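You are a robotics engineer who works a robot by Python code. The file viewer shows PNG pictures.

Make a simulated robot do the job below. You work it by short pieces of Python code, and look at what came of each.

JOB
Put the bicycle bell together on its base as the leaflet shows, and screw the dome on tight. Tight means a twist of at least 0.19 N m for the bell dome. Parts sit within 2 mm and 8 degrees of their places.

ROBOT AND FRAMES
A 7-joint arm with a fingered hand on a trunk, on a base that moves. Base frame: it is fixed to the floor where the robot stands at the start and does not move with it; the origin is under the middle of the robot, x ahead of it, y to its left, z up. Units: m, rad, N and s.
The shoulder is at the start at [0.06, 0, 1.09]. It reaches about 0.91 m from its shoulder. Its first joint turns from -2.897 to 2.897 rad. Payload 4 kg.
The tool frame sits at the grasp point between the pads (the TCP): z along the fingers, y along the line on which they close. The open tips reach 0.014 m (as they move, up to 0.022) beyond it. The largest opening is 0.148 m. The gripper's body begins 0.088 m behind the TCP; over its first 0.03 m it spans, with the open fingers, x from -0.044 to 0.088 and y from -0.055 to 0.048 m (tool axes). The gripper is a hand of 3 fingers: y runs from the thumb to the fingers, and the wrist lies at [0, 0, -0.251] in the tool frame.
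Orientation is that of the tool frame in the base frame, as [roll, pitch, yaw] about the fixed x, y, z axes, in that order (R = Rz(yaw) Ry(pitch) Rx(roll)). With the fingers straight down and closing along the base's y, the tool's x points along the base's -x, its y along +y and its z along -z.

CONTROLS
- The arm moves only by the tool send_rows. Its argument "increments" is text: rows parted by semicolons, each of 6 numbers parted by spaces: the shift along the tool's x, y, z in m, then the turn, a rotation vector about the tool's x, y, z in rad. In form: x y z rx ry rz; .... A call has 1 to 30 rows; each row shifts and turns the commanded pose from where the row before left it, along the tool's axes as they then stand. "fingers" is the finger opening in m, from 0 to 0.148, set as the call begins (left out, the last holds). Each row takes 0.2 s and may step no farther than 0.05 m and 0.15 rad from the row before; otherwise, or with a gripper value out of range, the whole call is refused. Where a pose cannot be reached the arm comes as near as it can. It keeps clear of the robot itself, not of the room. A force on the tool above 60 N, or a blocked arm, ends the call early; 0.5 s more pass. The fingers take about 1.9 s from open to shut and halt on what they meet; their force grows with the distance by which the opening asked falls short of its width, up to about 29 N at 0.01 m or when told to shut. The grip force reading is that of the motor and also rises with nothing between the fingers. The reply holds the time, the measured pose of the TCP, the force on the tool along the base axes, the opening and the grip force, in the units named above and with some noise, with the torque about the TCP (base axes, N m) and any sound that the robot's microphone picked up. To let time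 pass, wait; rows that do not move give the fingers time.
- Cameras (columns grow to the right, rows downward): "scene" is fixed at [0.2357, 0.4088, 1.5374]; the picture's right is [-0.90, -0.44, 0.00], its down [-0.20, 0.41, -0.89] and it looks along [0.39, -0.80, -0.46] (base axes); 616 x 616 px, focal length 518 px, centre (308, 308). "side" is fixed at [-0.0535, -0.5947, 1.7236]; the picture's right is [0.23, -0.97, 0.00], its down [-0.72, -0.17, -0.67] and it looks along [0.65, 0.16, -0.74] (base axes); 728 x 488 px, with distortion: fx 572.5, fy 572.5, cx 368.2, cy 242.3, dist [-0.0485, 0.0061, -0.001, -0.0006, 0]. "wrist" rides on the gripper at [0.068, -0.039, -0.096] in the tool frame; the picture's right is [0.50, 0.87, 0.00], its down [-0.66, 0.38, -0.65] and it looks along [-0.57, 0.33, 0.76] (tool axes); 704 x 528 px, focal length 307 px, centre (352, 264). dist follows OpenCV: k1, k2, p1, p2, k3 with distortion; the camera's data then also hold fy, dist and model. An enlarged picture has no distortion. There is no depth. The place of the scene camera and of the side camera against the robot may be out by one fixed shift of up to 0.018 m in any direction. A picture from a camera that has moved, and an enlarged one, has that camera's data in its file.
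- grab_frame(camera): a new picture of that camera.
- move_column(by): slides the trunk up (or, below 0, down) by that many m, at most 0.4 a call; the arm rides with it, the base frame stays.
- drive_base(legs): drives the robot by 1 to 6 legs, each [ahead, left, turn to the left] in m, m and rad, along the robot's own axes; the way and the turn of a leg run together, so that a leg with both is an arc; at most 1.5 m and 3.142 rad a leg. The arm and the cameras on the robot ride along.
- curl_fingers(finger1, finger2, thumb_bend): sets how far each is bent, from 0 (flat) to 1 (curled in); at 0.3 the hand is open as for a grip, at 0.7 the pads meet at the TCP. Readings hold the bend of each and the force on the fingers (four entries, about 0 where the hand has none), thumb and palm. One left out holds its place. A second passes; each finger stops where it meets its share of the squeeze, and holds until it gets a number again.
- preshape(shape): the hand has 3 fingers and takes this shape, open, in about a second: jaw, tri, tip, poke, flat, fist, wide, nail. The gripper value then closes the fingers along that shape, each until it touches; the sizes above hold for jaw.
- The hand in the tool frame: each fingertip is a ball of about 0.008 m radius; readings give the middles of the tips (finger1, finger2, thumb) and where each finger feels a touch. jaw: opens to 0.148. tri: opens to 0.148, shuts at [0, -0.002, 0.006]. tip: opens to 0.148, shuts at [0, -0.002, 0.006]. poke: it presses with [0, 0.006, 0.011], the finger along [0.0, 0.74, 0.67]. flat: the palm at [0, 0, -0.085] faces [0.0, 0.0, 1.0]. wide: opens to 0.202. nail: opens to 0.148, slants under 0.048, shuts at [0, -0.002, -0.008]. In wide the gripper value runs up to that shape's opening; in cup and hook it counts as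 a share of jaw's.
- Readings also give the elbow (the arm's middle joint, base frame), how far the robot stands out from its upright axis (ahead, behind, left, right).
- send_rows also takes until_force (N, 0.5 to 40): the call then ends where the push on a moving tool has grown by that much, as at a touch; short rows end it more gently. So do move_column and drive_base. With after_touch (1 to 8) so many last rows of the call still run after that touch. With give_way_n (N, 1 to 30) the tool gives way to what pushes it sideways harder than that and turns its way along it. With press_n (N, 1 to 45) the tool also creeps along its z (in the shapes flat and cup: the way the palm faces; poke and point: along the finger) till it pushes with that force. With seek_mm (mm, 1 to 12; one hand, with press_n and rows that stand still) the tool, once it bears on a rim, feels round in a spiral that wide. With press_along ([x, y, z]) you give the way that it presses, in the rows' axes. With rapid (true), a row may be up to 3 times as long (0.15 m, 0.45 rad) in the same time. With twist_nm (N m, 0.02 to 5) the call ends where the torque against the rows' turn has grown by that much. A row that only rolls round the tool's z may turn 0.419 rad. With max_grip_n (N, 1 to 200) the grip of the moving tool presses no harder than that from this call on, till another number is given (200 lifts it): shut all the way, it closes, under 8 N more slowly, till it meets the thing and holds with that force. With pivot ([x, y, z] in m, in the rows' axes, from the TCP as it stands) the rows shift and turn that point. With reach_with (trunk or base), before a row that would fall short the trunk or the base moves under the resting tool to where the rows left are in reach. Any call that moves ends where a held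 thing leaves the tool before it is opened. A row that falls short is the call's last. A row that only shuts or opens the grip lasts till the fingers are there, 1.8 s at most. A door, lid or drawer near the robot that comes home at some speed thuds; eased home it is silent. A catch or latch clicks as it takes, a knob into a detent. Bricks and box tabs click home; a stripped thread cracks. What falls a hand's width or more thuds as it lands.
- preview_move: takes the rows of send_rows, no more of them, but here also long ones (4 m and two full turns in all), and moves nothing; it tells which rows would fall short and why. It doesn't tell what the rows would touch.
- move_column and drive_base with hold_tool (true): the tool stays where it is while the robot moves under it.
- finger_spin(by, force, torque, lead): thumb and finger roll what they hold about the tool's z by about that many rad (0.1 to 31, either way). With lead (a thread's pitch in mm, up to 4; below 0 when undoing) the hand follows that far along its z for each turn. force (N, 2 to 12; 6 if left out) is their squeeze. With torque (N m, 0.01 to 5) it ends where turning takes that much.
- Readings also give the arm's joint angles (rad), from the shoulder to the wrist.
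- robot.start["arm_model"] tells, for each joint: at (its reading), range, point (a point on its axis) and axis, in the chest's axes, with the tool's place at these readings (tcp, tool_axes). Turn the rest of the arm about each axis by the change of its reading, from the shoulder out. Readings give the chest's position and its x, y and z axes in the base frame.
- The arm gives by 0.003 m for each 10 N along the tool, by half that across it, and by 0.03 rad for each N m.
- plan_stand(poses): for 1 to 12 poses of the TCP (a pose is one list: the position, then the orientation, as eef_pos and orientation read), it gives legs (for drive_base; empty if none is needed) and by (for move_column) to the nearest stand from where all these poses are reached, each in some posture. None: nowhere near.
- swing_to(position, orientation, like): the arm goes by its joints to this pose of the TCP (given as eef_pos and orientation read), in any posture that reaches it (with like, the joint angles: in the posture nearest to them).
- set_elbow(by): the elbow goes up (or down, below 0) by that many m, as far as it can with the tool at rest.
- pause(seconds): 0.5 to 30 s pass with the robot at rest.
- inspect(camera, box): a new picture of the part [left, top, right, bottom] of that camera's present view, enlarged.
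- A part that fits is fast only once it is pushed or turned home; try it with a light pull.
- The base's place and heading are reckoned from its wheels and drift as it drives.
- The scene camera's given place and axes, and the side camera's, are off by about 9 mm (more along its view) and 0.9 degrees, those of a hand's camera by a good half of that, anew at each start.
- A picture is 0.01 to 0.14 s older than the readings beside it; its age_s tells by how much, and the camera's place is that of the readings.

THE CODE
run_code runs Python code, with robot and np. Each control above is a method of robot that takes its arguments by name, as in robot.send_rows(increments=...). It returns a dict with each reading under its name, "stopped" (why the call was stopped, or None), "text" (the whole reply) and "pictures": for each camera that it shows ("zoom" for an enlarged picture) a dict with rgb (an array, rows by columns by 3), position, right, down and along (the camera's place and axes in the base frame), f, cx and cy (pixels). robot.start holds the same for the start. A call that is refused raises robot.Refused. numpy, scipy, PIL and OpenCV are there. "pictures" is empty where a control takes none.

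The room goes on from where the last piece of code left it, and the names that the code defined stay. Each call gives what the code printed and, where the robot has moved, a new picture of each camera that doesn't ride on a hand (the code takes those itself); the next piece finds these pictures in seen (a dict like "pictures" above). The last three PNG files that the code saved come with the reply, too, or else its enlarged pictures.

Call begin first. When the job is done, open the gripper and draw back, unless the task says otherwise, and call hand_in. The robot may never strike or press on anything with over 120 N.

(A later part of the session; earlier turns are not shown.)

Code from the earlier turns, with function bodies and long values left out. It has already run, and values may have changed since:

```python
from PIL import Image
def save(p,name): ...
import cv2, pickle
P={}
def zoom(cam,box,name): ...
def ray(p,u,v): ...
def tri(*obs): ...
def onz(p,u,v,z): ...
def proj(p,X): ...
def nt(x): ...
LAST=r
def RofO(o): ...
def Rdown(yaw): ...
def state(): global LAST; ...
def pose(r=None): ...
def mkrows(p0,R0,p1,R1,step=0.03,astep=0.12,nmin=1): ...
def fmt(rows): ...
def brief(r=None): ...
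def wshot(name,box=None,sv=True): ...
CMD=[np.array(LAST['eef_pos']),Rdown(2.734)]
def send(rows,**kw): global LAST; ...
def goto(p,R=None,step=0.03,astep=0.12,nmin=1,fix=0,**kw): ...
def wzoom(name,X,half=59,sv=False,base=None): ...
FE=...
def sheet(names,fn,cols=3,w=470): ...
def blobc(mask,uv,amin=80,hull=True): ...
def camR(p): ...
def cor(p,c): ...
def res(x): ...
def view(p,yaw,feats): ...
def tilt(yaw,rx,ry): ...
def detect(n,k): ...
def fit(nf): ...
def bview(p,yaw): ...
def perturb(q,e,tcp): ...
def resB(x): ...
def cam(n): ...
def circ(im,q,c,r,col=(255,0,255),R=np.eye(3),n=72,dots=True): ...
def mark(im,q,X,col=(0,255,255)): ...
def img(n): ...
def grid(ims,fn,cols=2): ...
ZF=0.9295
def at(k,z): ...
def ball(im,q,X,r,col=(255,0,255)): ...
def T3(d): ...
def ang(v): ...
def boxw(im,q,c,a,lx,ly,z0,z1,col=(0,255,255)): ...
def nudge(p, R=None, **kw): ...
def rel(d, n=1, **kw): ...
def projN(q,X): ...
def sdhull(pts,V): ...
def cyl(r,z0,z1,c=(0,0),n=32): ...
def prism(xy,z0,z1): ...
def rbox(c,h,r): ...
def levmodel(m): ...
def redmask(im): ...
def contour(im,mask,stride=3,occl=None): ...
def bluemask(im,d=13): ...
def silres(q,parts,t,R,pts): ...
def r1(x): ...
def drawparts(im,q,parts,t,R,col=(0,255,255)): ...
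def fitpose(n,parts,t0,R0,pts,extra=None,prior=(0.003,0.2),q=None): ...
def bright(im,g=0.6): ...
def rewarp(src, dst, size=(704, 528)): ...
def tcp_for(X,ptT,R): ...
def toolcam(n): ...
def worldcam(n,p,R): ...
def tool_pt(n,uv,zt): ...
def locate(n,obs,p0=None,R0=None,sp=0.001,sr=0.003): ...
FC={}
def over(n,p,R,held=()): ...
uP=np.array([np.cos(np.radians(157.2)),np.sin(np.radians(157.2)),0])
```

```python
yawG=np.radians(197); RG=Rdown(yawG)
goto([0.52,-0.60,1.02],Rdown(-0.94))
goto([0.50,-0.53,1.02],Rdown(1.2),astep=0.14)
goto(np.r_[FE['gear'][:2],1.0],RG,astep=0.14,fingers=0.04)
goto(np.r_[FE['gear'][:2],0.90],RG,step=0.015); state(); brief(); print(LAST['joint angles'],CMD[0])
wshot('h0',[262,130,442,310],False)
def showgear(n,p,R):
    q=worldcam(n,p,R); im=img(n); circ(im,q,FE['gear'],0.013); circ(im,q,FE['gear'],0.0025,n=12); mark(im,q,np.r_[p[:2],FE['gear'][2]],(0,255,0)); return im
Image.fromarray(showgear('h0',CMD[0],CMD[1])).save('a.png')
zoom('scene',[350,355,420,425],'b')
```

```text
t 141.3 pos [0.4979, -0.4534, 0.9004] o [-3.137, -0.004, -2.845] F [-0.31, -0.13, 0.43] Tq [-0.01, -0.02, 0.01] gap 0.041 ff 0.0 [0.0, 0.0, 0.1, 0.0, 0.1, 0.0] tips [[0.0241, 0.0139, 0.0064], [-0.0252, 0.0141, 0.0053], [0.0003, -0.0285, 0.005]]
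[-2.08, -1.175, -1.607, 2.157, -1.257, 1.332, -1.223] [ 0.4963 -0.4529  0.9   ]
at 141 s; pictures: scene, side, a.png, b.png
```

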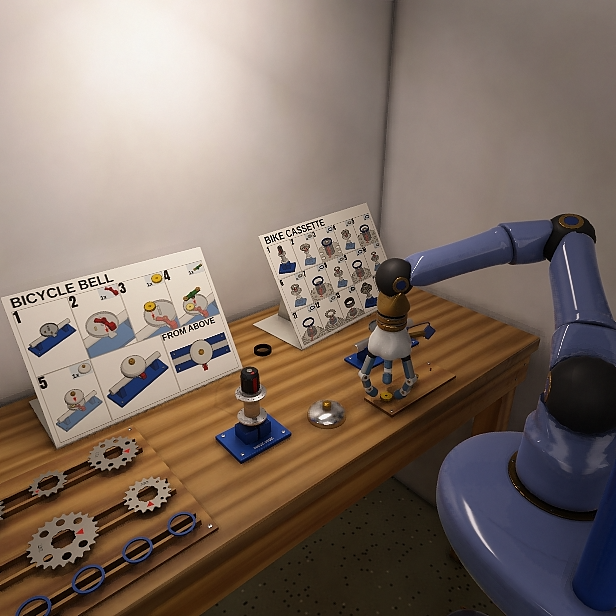

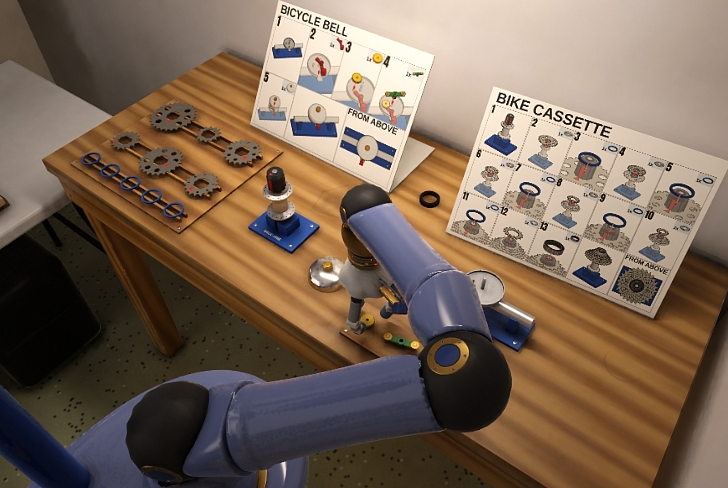

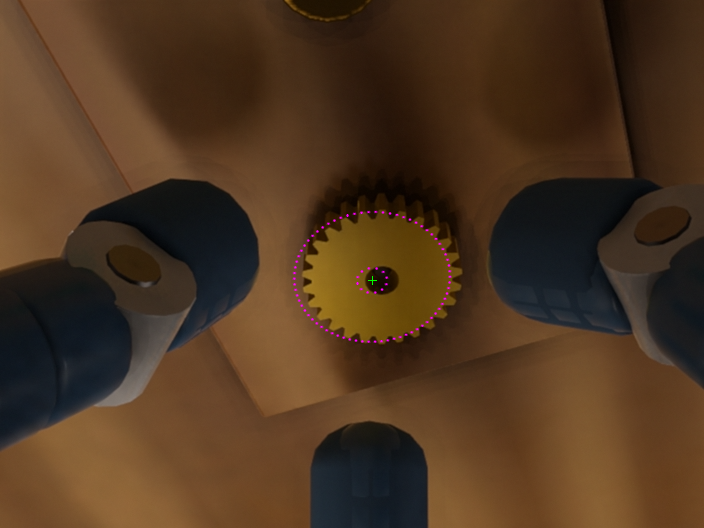

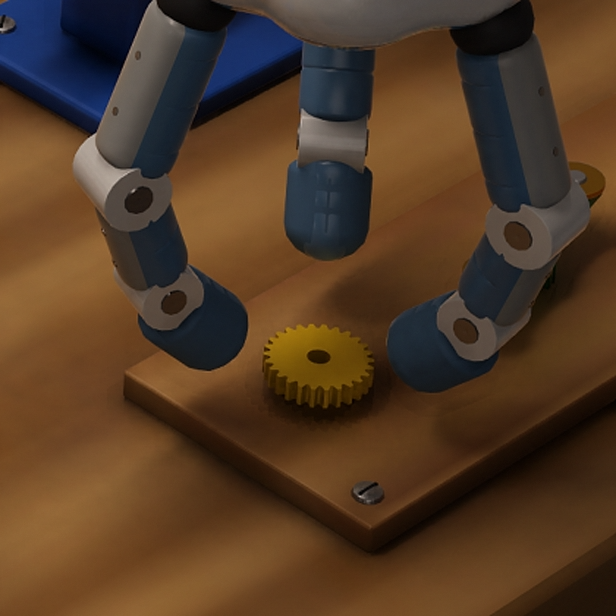

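```python
q=worldcam('h0',CMD[0],CMD[1]); d=onz(q,381.5,280,FE['gear'][2])-FE['gear']; print(d)
rel([d[0],d[1],-0.012],3,fingers=0.036); state(); brief()
wshot('h1',[272,150,432,310],False); im1=showgear('h1',CMD[0]-[d[0],d[1],0],CMD[1])
rel([0,0,-0.009],12,until_force=2); state(); brief(); print(LAST.get('touch'))
wshot('h2',[272,150,432,310],False)
im=img('h2'); q=toolcam('h2'); circ(im,q,[0,0,0.0047],0.013); mark(im,q,[0,0,0.0047],(0,255,0))
zoom('scene',[360,370,410,420],'b')
grid([bright(im1,0.7),bright(im,0.7),img('b')],'a.png')
```

```text
[-0.0012  0.001   0.    ]
t 142.8 pos [0.4943, -0.4523, 0.8885] o [-3.137, -0.002, -2.845] F [0.18, -0.07, -0.01] Tq [0.03, -0.01, 0.02] gap 0.0354 ff 0.0 [0.0, 0.0, 0.0, 0.0, 0.1, 0.0] tips [[0.0219, 0.0131, 0.0058], [-0.0224, 0.0129, 0.006], [0.0001, -0.0257, 0.0061]]
STOPPED: stopped in row 8: the force on the tool changed by as much as was asked; the commanded pose now lies on the row's line, as far along as the tool got
t 145.5 pos [0.4952, -0.4515, 0.8825] o [-3.137, -0.002, -2.845] F [-0.16, -0.5, 0.93] Tq [0.03, 0.04, 0.03] gap 0.0356 ff 0.1 [0.0, 1.6, 0.0, 0.1, 0.0, 0.1] tips [[0.0219, 0.0131, 0.0058], [-0.0224, 0.0129, 0.006], [0.0001, -0.0257, 0.0061]]
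[None, [-0.0212, 0.0131, 0.015], None]
at 145 s; pictures: scene, side, b.png, a.png
```

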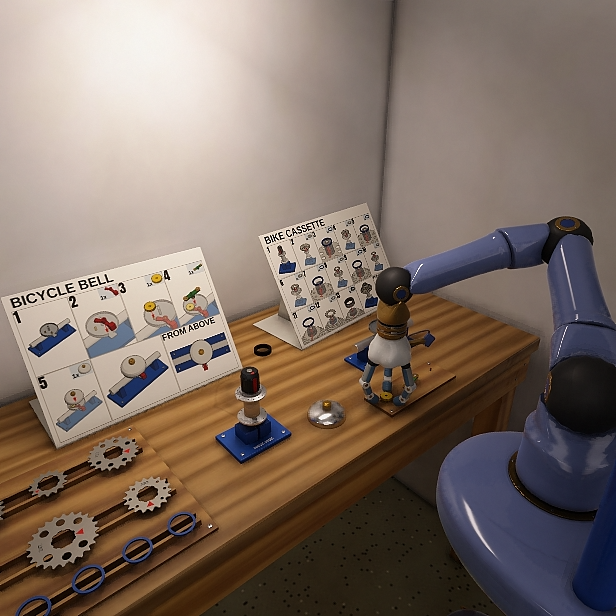

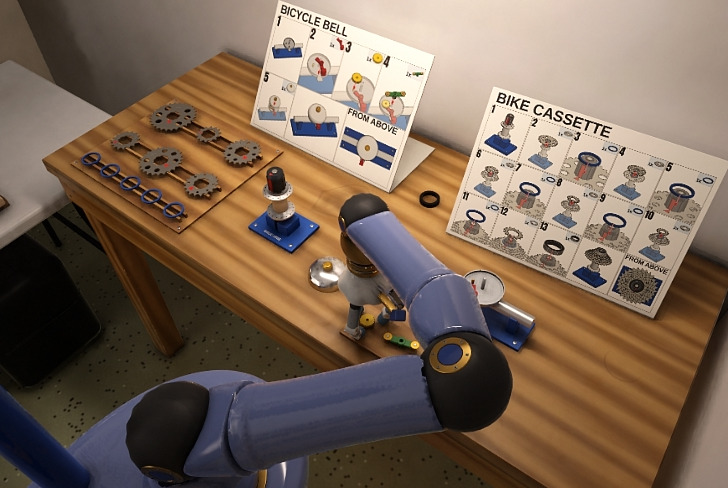

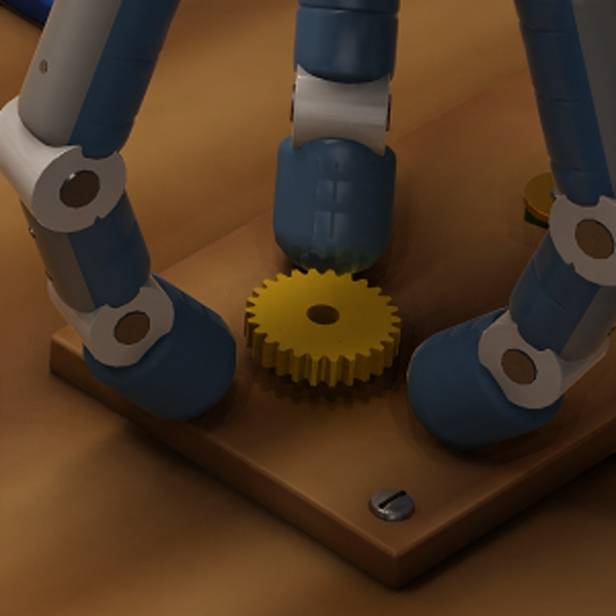

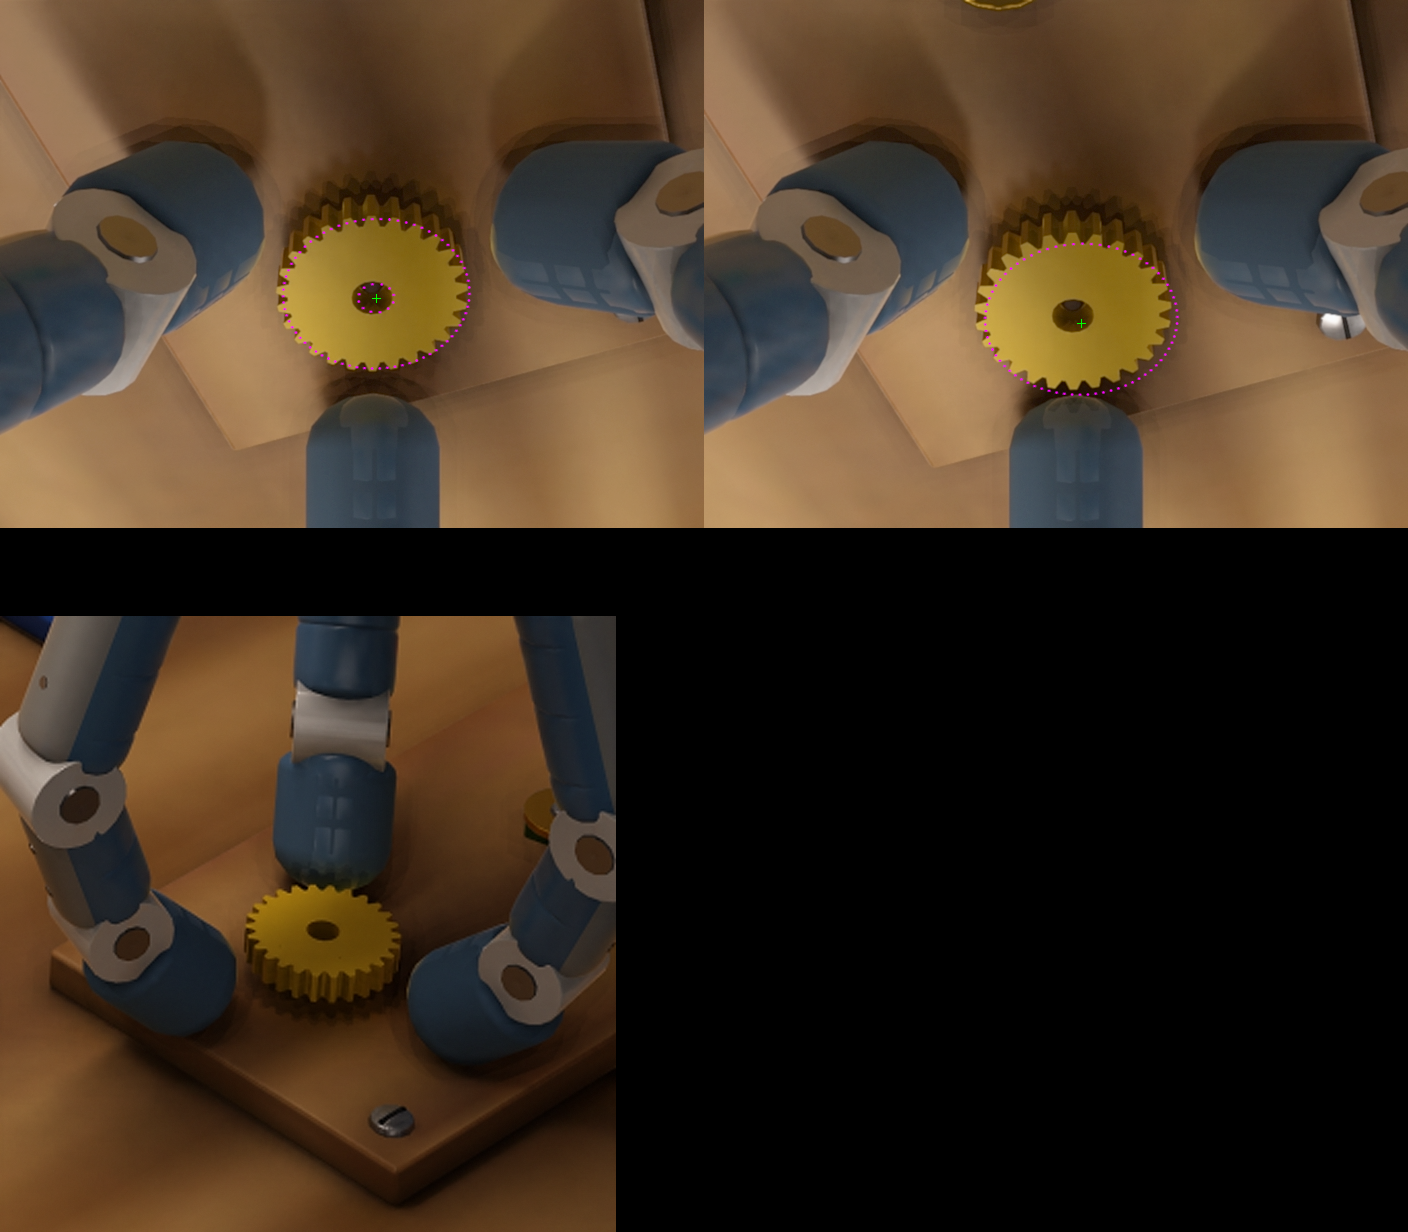

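```python
gT=tool_pt('h2',(369,316),0.0053); print(gT)
d=CMD[1]@np.r_[gT[:2],0]
rel([0,0,0.0005]); rel(d); rel([0,0,-0.0003]); state(); brief()
wshot('h3',[272,150,432,310],False)
send('0 0 0 0 0 0',fingers=0.0,max_grip_n=6); state(); state(); brief(); print(LAST.get('touch'))
wshot('h4',[272,150,432,310],False); zoom('scene',[360,370,410,420],'b')
ims=[]
for n in ['h3','h4']:
    im=bright(img(n),0.7); mark(im,toolcam(n),[0,0,0.0053],(0,255,0)); ims.append(im)
grid(ims,'a.png')
```

```text
[ 0.0002 -0.0014  0.0053]
t 147.0 pos [0.496, -0.4528, 0.8831] o [-3.137, -0.002, -2.845] F [-0.09, 0.02, -0.12] Tq [0.01, -0.02, 0.02] gap 0.036 ff 0.0 [0.0, 0.2, 0.0, 0.0, 0.1, 0.1] tips [[0.0219, 0.0131, 0.0058], [-0.023, 0.0134, 0.0059], [0.0001, -0.0257, 0.0061]]
t 149.2 pos [0.496, -0.4528, 0.883] o [-3.137, -0.004, -2.845] F [0.01, 0.19, 0.32] Tq [0.02, -0.01, -0.01] gap 0.0223 ff 5.9 [5.4, 4.8, 0.0, 0.0, 5.4, 0.0] tips [[0.0173, 0.0109, 0.0054], [-0.0153, 0.01, 0.005], [0.0006, -0.0177, 0.0058]]
[[0.012, 0.0073, 0.0047], [-0.0106, 0.0079, 0.0058], [0.0008, -0.0117, 0.0057]]
at 149 s; pictures: scene, side, b.png, a.png
```

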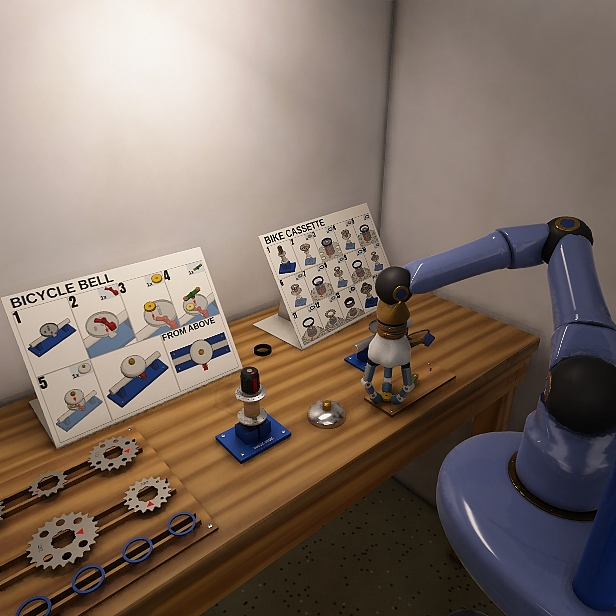

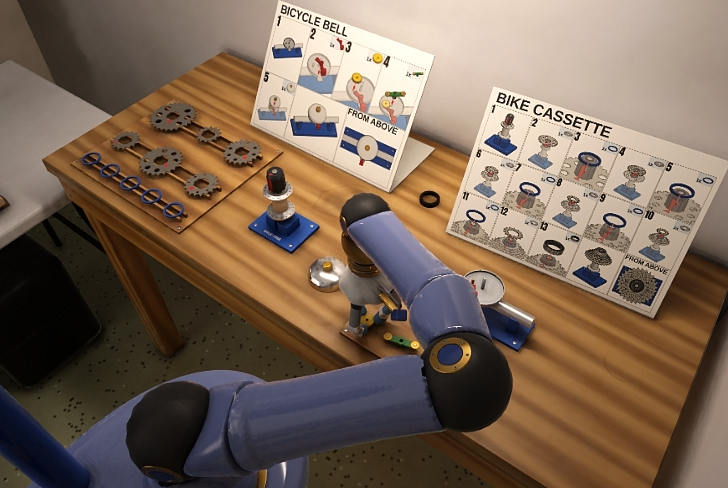

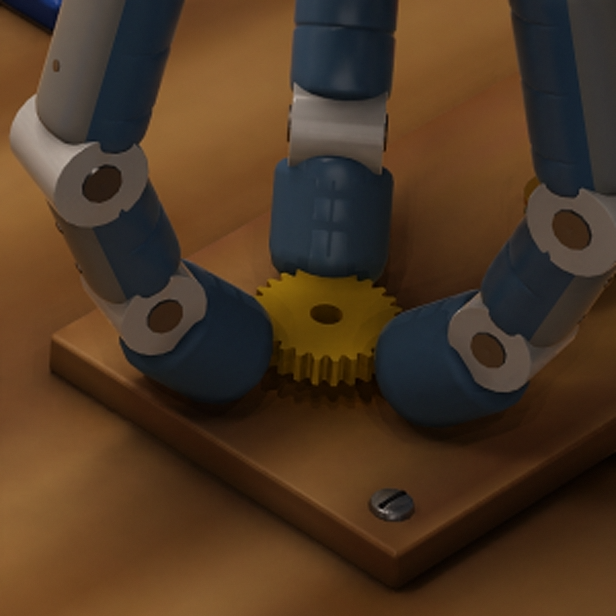

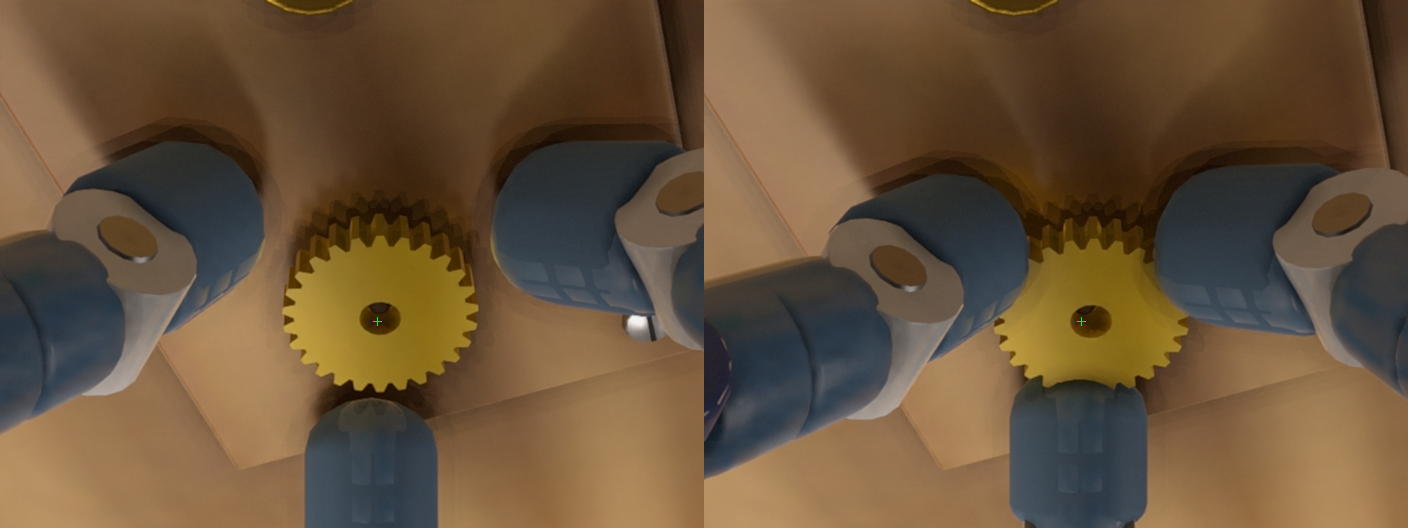

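```python
rel([0,0,0.004],4); brief()
rel([0,0,0.008],4); state(); brief(); wshot('h5',[272,150,432,310],False)
rel([0,0,0.015],4); state(); state(); brief(); print(LAST.get('touch'))
wshot('h6',[272,150,432,310],False); zoom('scene',[360,360,410,410],'b')
ims=[]
for n in ['h5','h6']:
    im=bright(img(n),0.7); mark(im,toolcam(n),[0,0,0.0053],(0,255,0)); ims.append(im)
grid(ims,'a.png')
```

```text
t 150.3 pos [0.4963, -0.4543, 0.8874] o [-3.137, -0.002, -2.845] F [-0.8, 0.3, 0.0] Tq [-0.01, -0.03, 0.01] gap 0.0223 ff 5.1 [5.3, 4.5, 0.0, 0.1, 5.1, 0.0] tips [[0.0173, 0.0109, 0.0054], [-0.0153, 0.01, 0.005], [0.0006, -0.0177, 0.0058]]
t 151.9 pos [0.4954, -0.4532, 0.8942] o [-3.136, -0.007, -2.844] F [0.06, 0.18, 0.19] Tq [0.0, -0.02, 0.01] gap 0.0226 ff 5.2 [5.0, 4.6, 0.0, 0.0, 5.0, 0.0] tips [[0.017, 0.0114, 0.0045], [-0.016, 0.0092, 0.0053], [0.0002, -0.0167, 0.005]]
t 154.1 pos [0.4966, -0.4538, 0.91] o [-3.136, -0.007, -2.844] F [0.07, 0.09, -0.1] Tq [0.03, 0.02, 0.03] gap 0.0226 ff 6.1 [5.5, 4.7, 0.0, 0.0, 5.5, 0.0] tips [[0.0167, 0.0104, 0.005], [-0.0156, 0.0109, 0.0058], [0.0002, -0.0167, 0.005]]
[[0.0126, 0.0066, 0.0053], [-0.0107, 0.0063, 0.006], [0.0017, -0.0123, 0.0047]]
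at 154 s; pictures: scene, side, b.png, a.png
```

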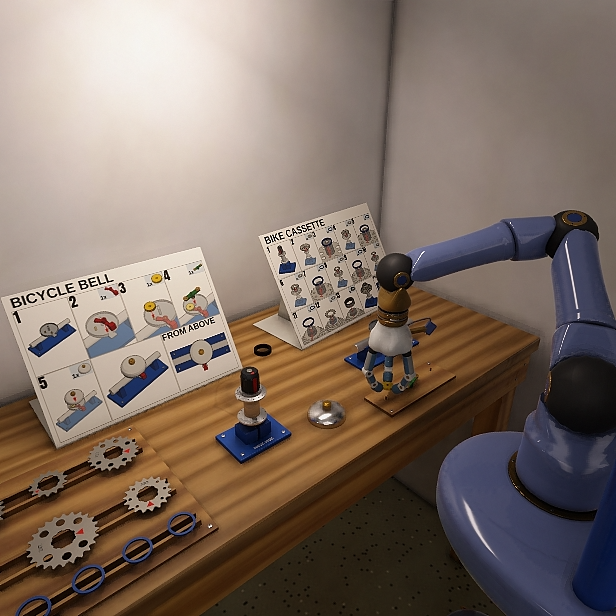

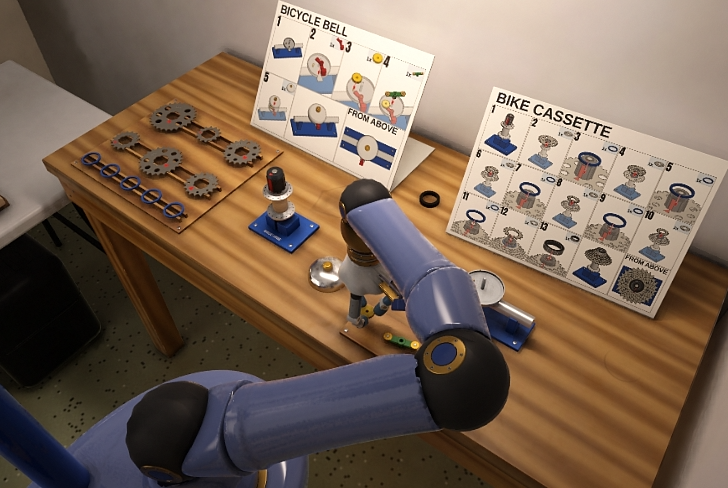

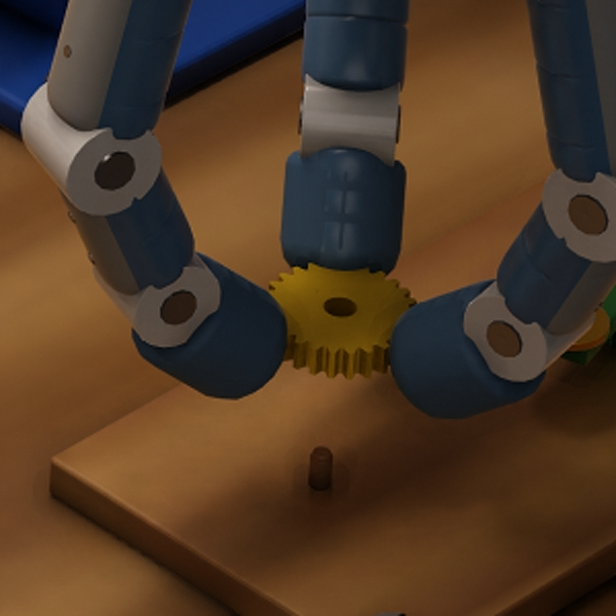

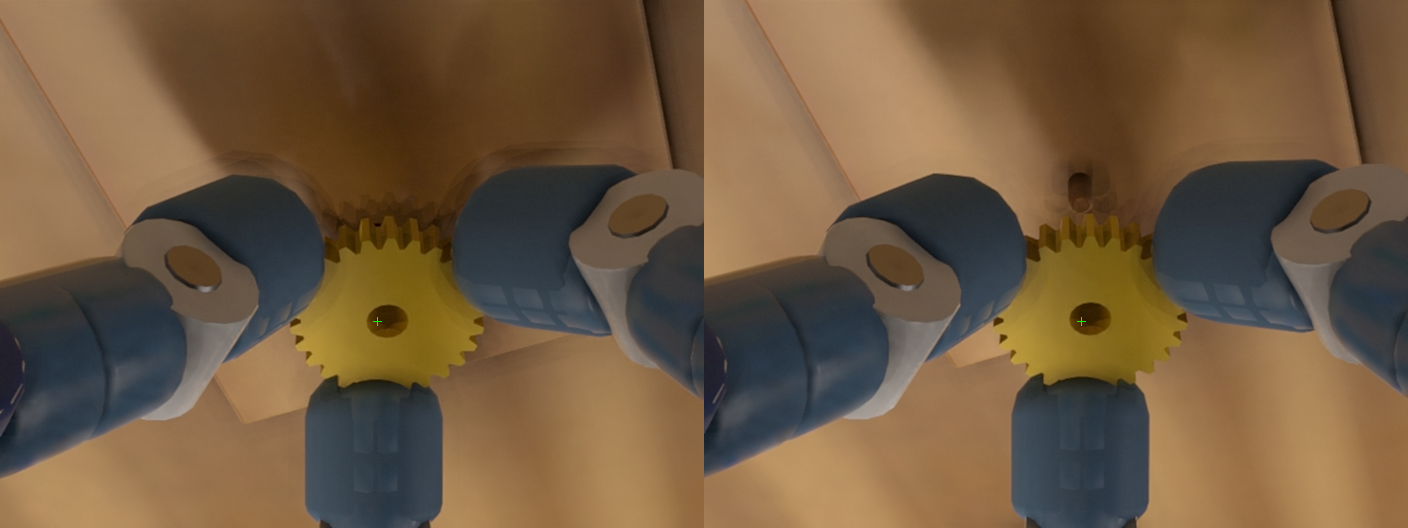

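```python
RG2=Rdown(np.radians(204))
gT=tool_pt('h6',(385,319),0.0052); print(gT)
goto(np.r_[CMD[0][:2],0.995],step=0.015)
tg=tcp_for(FE['pinG']+[0,0,0.022],gT+[0,0,0.0096],RG2); print(tg)
goto(np.r_[tg[:2],0.995],RG2,step=0.02); goto(tg,RG2,step=0.006); state(); brief()
wshot('q0',[252,90,452,290],False); Image.fromarray(cv2.resize(over('q0',CMD[0],CMD[1],[(gT,0.0026)]),None,fx=2,fy=2,interpolation=cv2.INTER_CUBIC)).save('a.png')
zoom('scene',[355,295,405,345],'b')
```

```text
[0.0009 0.0007 0.0052]
[ 0.5788 -0.6228  0.9766]
t 160.3 pos [0.5791, -0.6236, 0.9763] o [3.137, -0.003, -2.723] F [-0.02, -0.07, 0.07] Tq [-0.02, 0.01, 0.0] gap 0.0219 ff 5.6 [5.4, 3.8, 0.0, 0.0, 5.3, 0.1] tips [[0.0167, 0.0104, 0.005], [-0.0158, 0.0094, 0.0059], [-0.0003, -0.0174, 0.0053]]
at 160 s; pictures: scene, side, a.png, b.png
```

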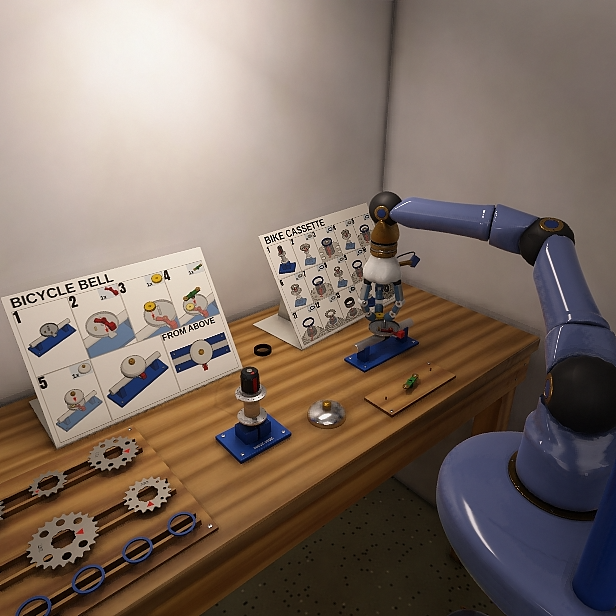

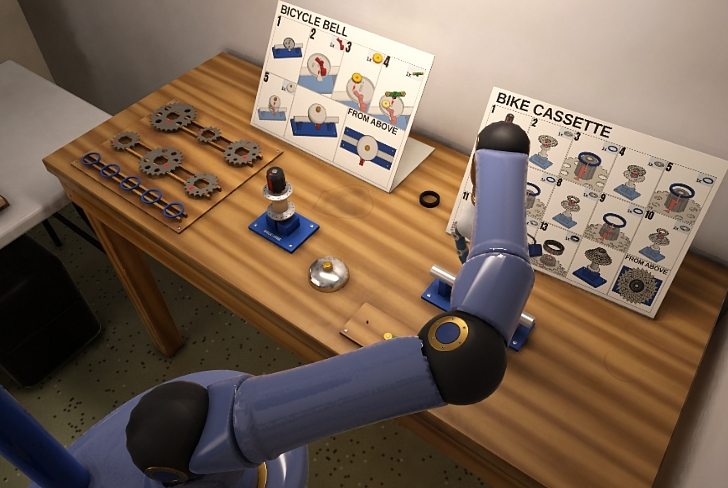

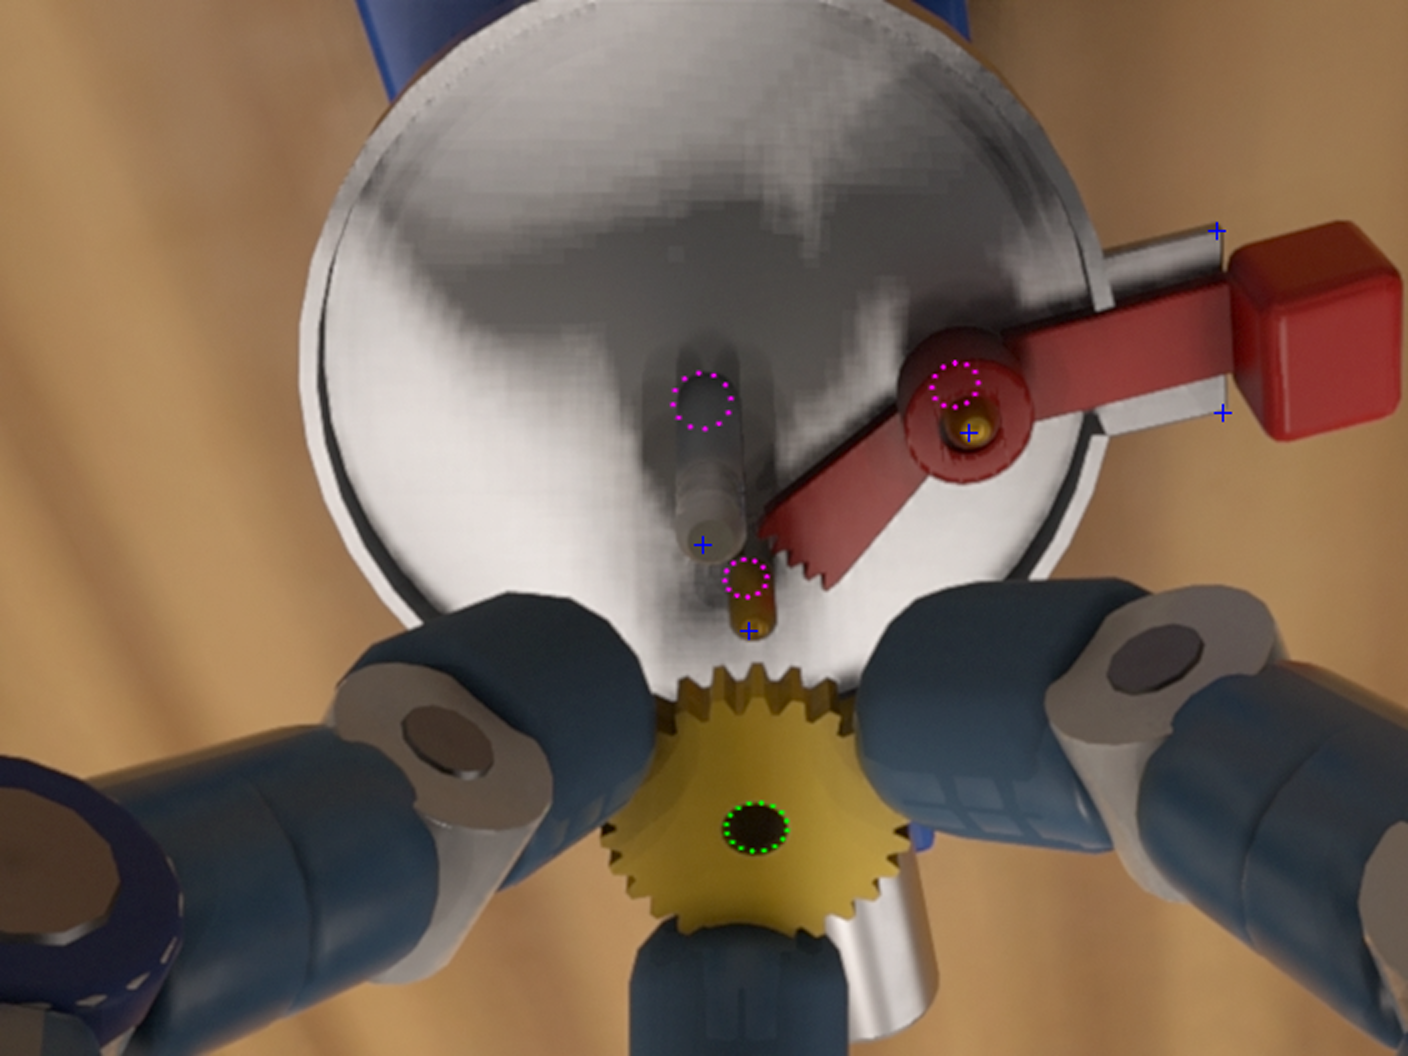

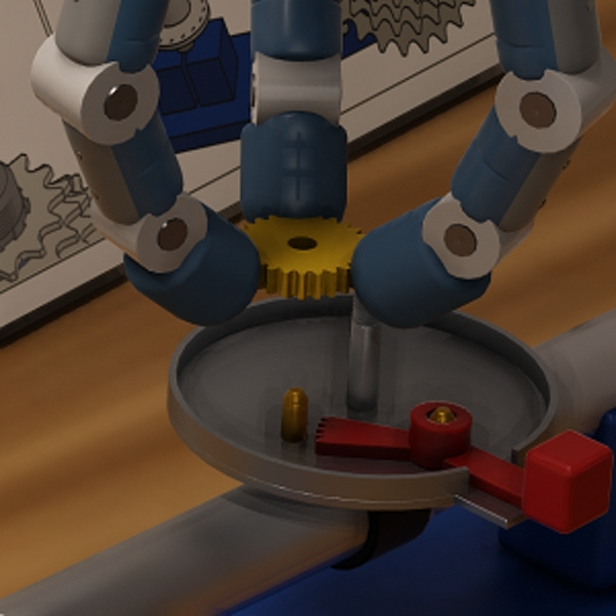

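```python
pt,Rt=locate('q0',{'post':(355,270.5),'pinG':(377,314.5),'pinL':(487.5,215),'tabA':(611.5,112.5),'tabB':(613.5,203.5)},CMD[0],CMD[1])
qs=cor(P['b'],FC['sc']); print('scene pinG',proj(qs,FE['pinG']),'pinL',proj(qs,FE['pinL']))
off=proj(qs,FE['pinG'])-np.array([295.5,392])
X,e=tri((worldcam('q0',pt,Rt),378,414),(qs,*(np.array([301.5,242.5])+off))); print(X,e,X-FE['pinG'],'tool',Rt.T@(X-pt))
print('wrist only',pt+Rt@tool_pt('q0',(378,414),0.0052)-FE['pinG'])
```

```text
locate q0 dp [ 0.68 -0.14  0.09] dr [ 1.1  1.5 -1.6] res [-0.3  0.1 -0.1 -0.7  0.  -0.3 -0.4  0.4  0.8  0.5]
scene pinG [296.0605 392.9886] pinL [442.7272 411.5955]
[ 0.5784 -0.623   0.9723] [0.00027, 0.00027] [ 0.0007 -0.0005  0.0325] tool [0.001  0.0003 0.0044]
wrist only [ 0.0008 -0.0001  0.0317]
at 160 s; pictures: none, as the robot has not moved
```

```python
rel([-0.00075,0.0003,0]); rel([0,0,-0.020],10,until_force=2.5); state(); brief()
pe=pt+[-0.00075,0.0003,-0.020]
wshot('q1',[302,130,502,280],False); Image.fromarray(cv2.resize(over('q1',pe,Rt,[(gT,0.0026)]),None,fx=2,fy=2,interpolation=cv2.INTER_CUBIC)).save('a.png')
zoom('scene',[362,305,402,345],'b')
```

```text
t 163.5 pos [0.579, -0.6229, 0.9576] o [3.137, -0.003, -2.723] F [0.39, -0.2, 0.32] Tq [0.01, -0.01, 0.0] gap 0.0216 ff 6.0 [5.3, 3.8, 0.0, 0.1, 5.3, 0.0] tips [[0.0172, 0.0096, 0.0059], [-0.0157, 0.01, 0.0062], [-0.0003, -0.0174, 0.0053]]
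at 164 s; pictures: scene, side, a.png, b.png
```

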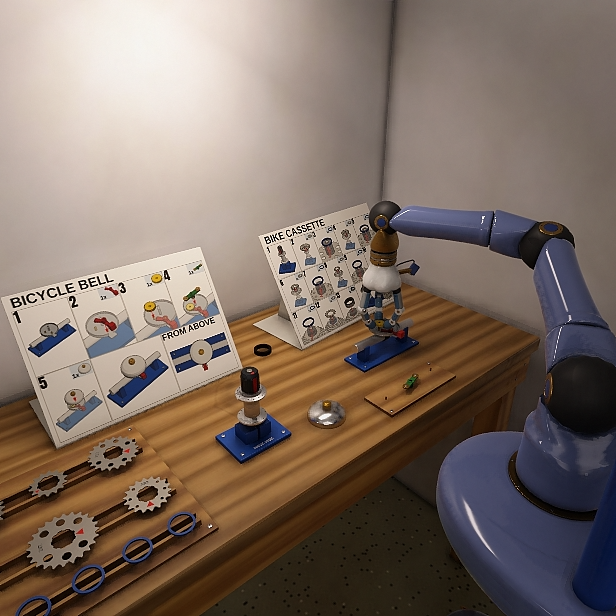

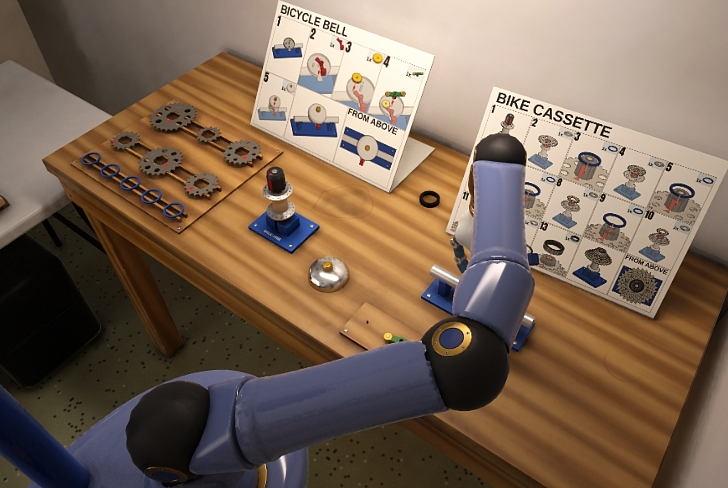

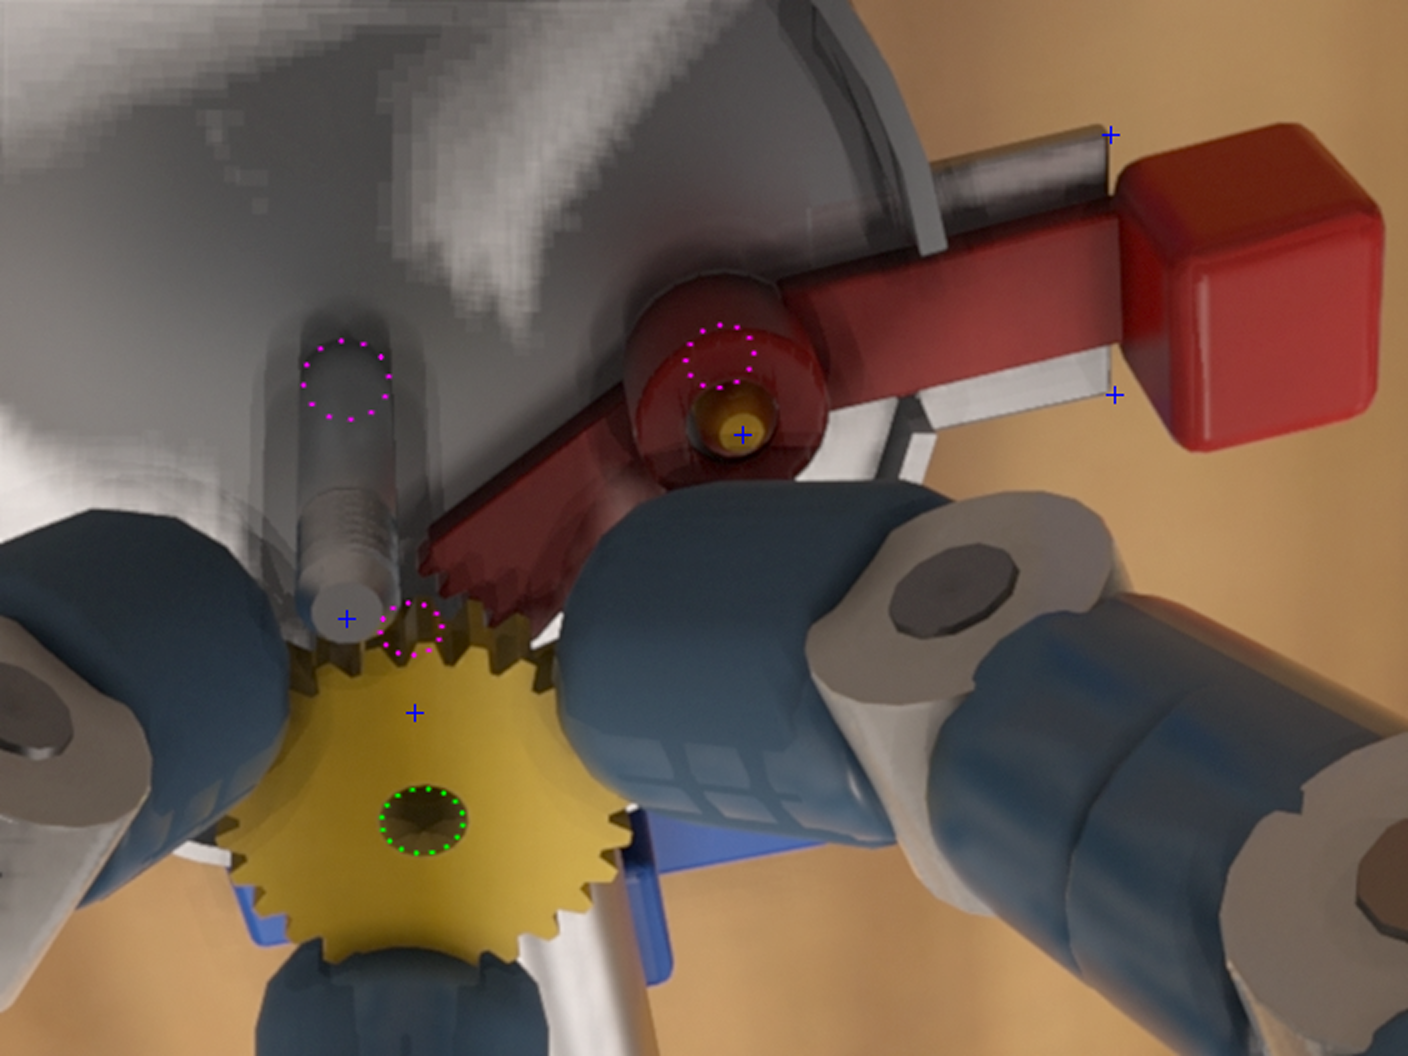

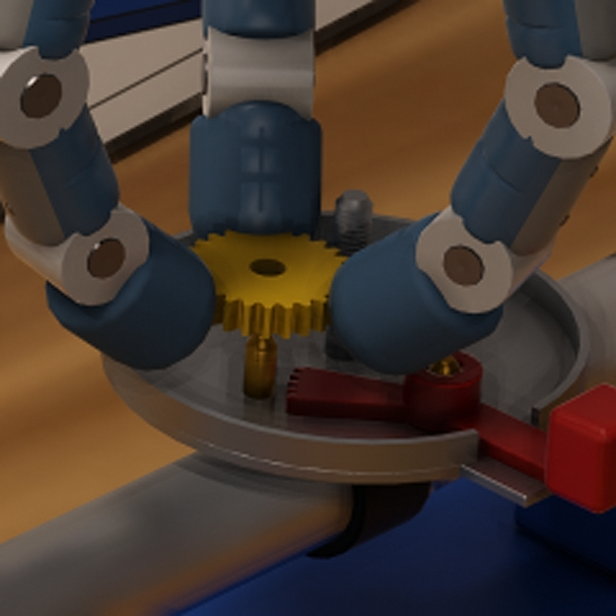

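```python
pt,Rt=locate('q1',{'post':(174,306),'pinL':(371.5,215.5),'tabA':(553,63),'tabB':(555.5,196.5)},pe,Rt)
qs=cor(P['b'],FC['sc']); print('scene pinG',proj(qs,FE['pinG']),'post',proj(qs,FE['post']),'pinL',proj(qs,FE['pinL']),proj(qs,at('pinG',ZF)))
X,e=tri((worldcam('q1',pt,Rt),211.5,410.5),(qs,267,267)); print(X,e,X-FE['pinG'],'tool',Rt.T@(X-pt))
print('wrist only',pt+Rt@tool_pt('q1',(211.5,410.5),0.0048)-FE['pinG'])
```

```text
locate q1 dp [0.1  0.14 0.36] dr [-0.2  2.7 -0.1] res [-0.3  0.1 -0.8 -0.3  0.6  1.9  0.5 -1.8]
scene pinG [262.2291 337.1867] post [355.0535 196.2399] pinL [445.563  360.4454] [258.3847 394.4842]
[ 0.5775 -0.6225  0.9523] [0.0001, 0.0001] [-0.0001  0.      0.0125] tool [0.0012 0.0005 0.0048]
wrist only [-0.0002  0.      0.0125]
at 164 s; pictures: none, as the robot has not moved
```

```python
rel([0,0,-0.012],20,until_force=2); state(); brief(); print(LAST.get('touch'))
wshot('q2',[302,160,452,290],False); Image.fromarray(bright(img('q2'),0.7)).save('a.png')
zoom('scene',[362,305,402,345],'b')
```

```text
STOPPED: stopped in row 15: the force on the tool changed by as much as was asked; the commanded pose now lies on the row's line, as far along as the tool got
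t 167.5 pos [0.5798, -0.6232, 0.9498] o [3.137, -0.003, -2.723] F [0.04, -0.07, 0.53] Tq [0.01, -0.01, -0.01] gap 0.0216 ff 6.2 [6.7, 3.6, 0.0, 0.0, 5.5, 0.1] tips [[0.0165, 0.0102, 0.005], [-0.0154, 0.0096, 0.0059], [-0.0003, -0.0174, 0.0053]]
[[0.014, 0.0057, 0.0059], [-0.0113, 0.0065, 0.0058], [0.0011, -0.0117, 0.0065]]
at 168 s; pictures: scene, side, a.png, b.png
```

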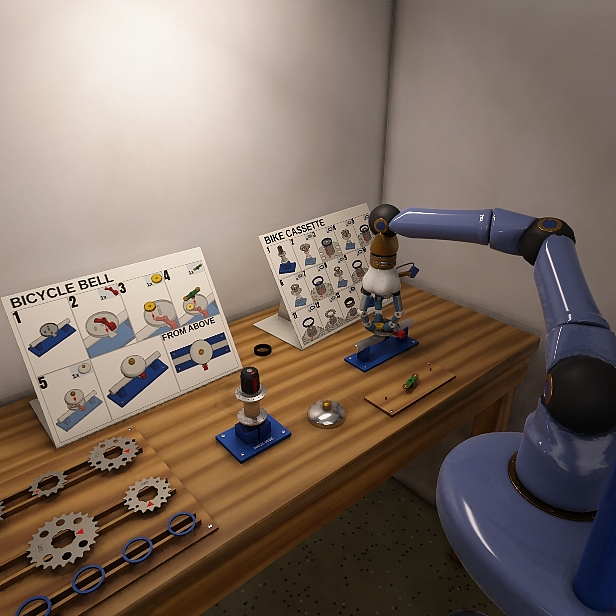

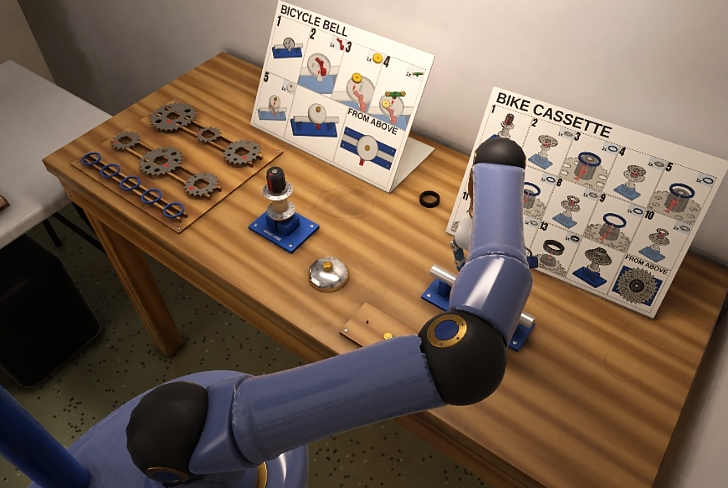

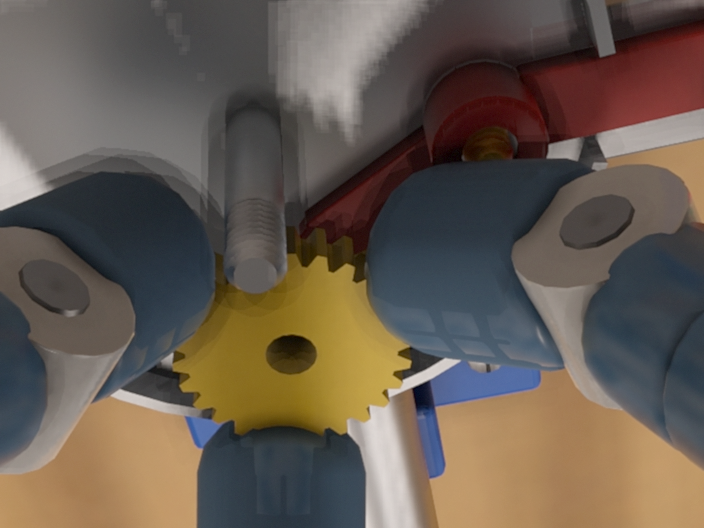

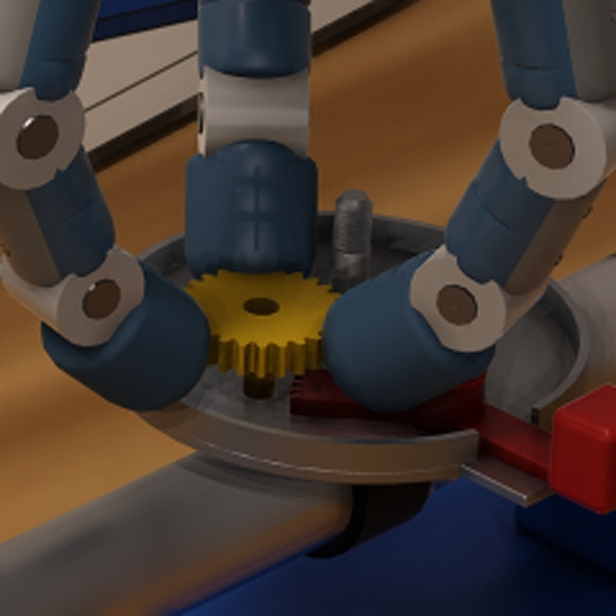

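```python
send('0 0 0 0 0 0',fingers=0.029); state(); brief(); print(LAST['text'])
wshot('q3',[302,160,452,290],False); Image.fromarray(bright(img('q3'),0.7)).save('a.png')
zoom('scene',[362,305,402,345],'b')
```

```text
t 169.5 pos [0.5802, -0.6233, 0.9502] o [3.137, -0.005, -2.723] F [1.47, 0.08, 1.79] Tq [-0.02, 0.02, -0.02] gap 0.0272 ff 0.1 [2.8, 0.1, 0.1, 0.0, 0.0, 0.0] tips [[0.019, 0.0112, 0.0055], [-0.0193, 0.0123, 0.0062], [0.0004, -0.0203, 0.006]]
time: 169.5
eef_pos: [0.5802, -0.6233, 0.9502]
orientation: [3.137, -0.005, -2.723]
ft_force: [2.0, -0.8, 2.6]
mean force: [1.47, 0.08, 1.79]
ft_torque: [-0.02, 0.02, -0.02]
finger_gap: 0.0272
finger_force: 0.1
shape: tip
bend: [0.63, 0.62, 0.63]
finger forces: [2.8, 0.1, 0.1, 0.0, 0.0, 0.0]
fingertips: [[0.019, 0.0112, 0.0055], [-0.0193, 0.0123, 0.0062], [0.0004, -0.0203, 0.006]]
touch: [[0.0228, 0.0077, 0.0118], -, -]
joint angles: [-2.185, -1.194, -1.686, 1.456, -1.182, 1.511, -1.93]
elbow: [0.2568, -0.6073, 1.2066]
trunk travel left (down, up): [-0.523, 0.067]
robot x, y, heading: [0.0997, -0.2827, -0.406]
stands out: [0.628, 0.327, 0.356, 0.314]
chest position: [0.0994, -0.2856, 1.0886]
chest axes: [[0.9184, -0.3957, -0.0001], [0.3957, 0.9184, -0.0001], [0.0002, 0.0, 1.0]]
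at 169 s; pictures: scene, side, a.png, b.png
```

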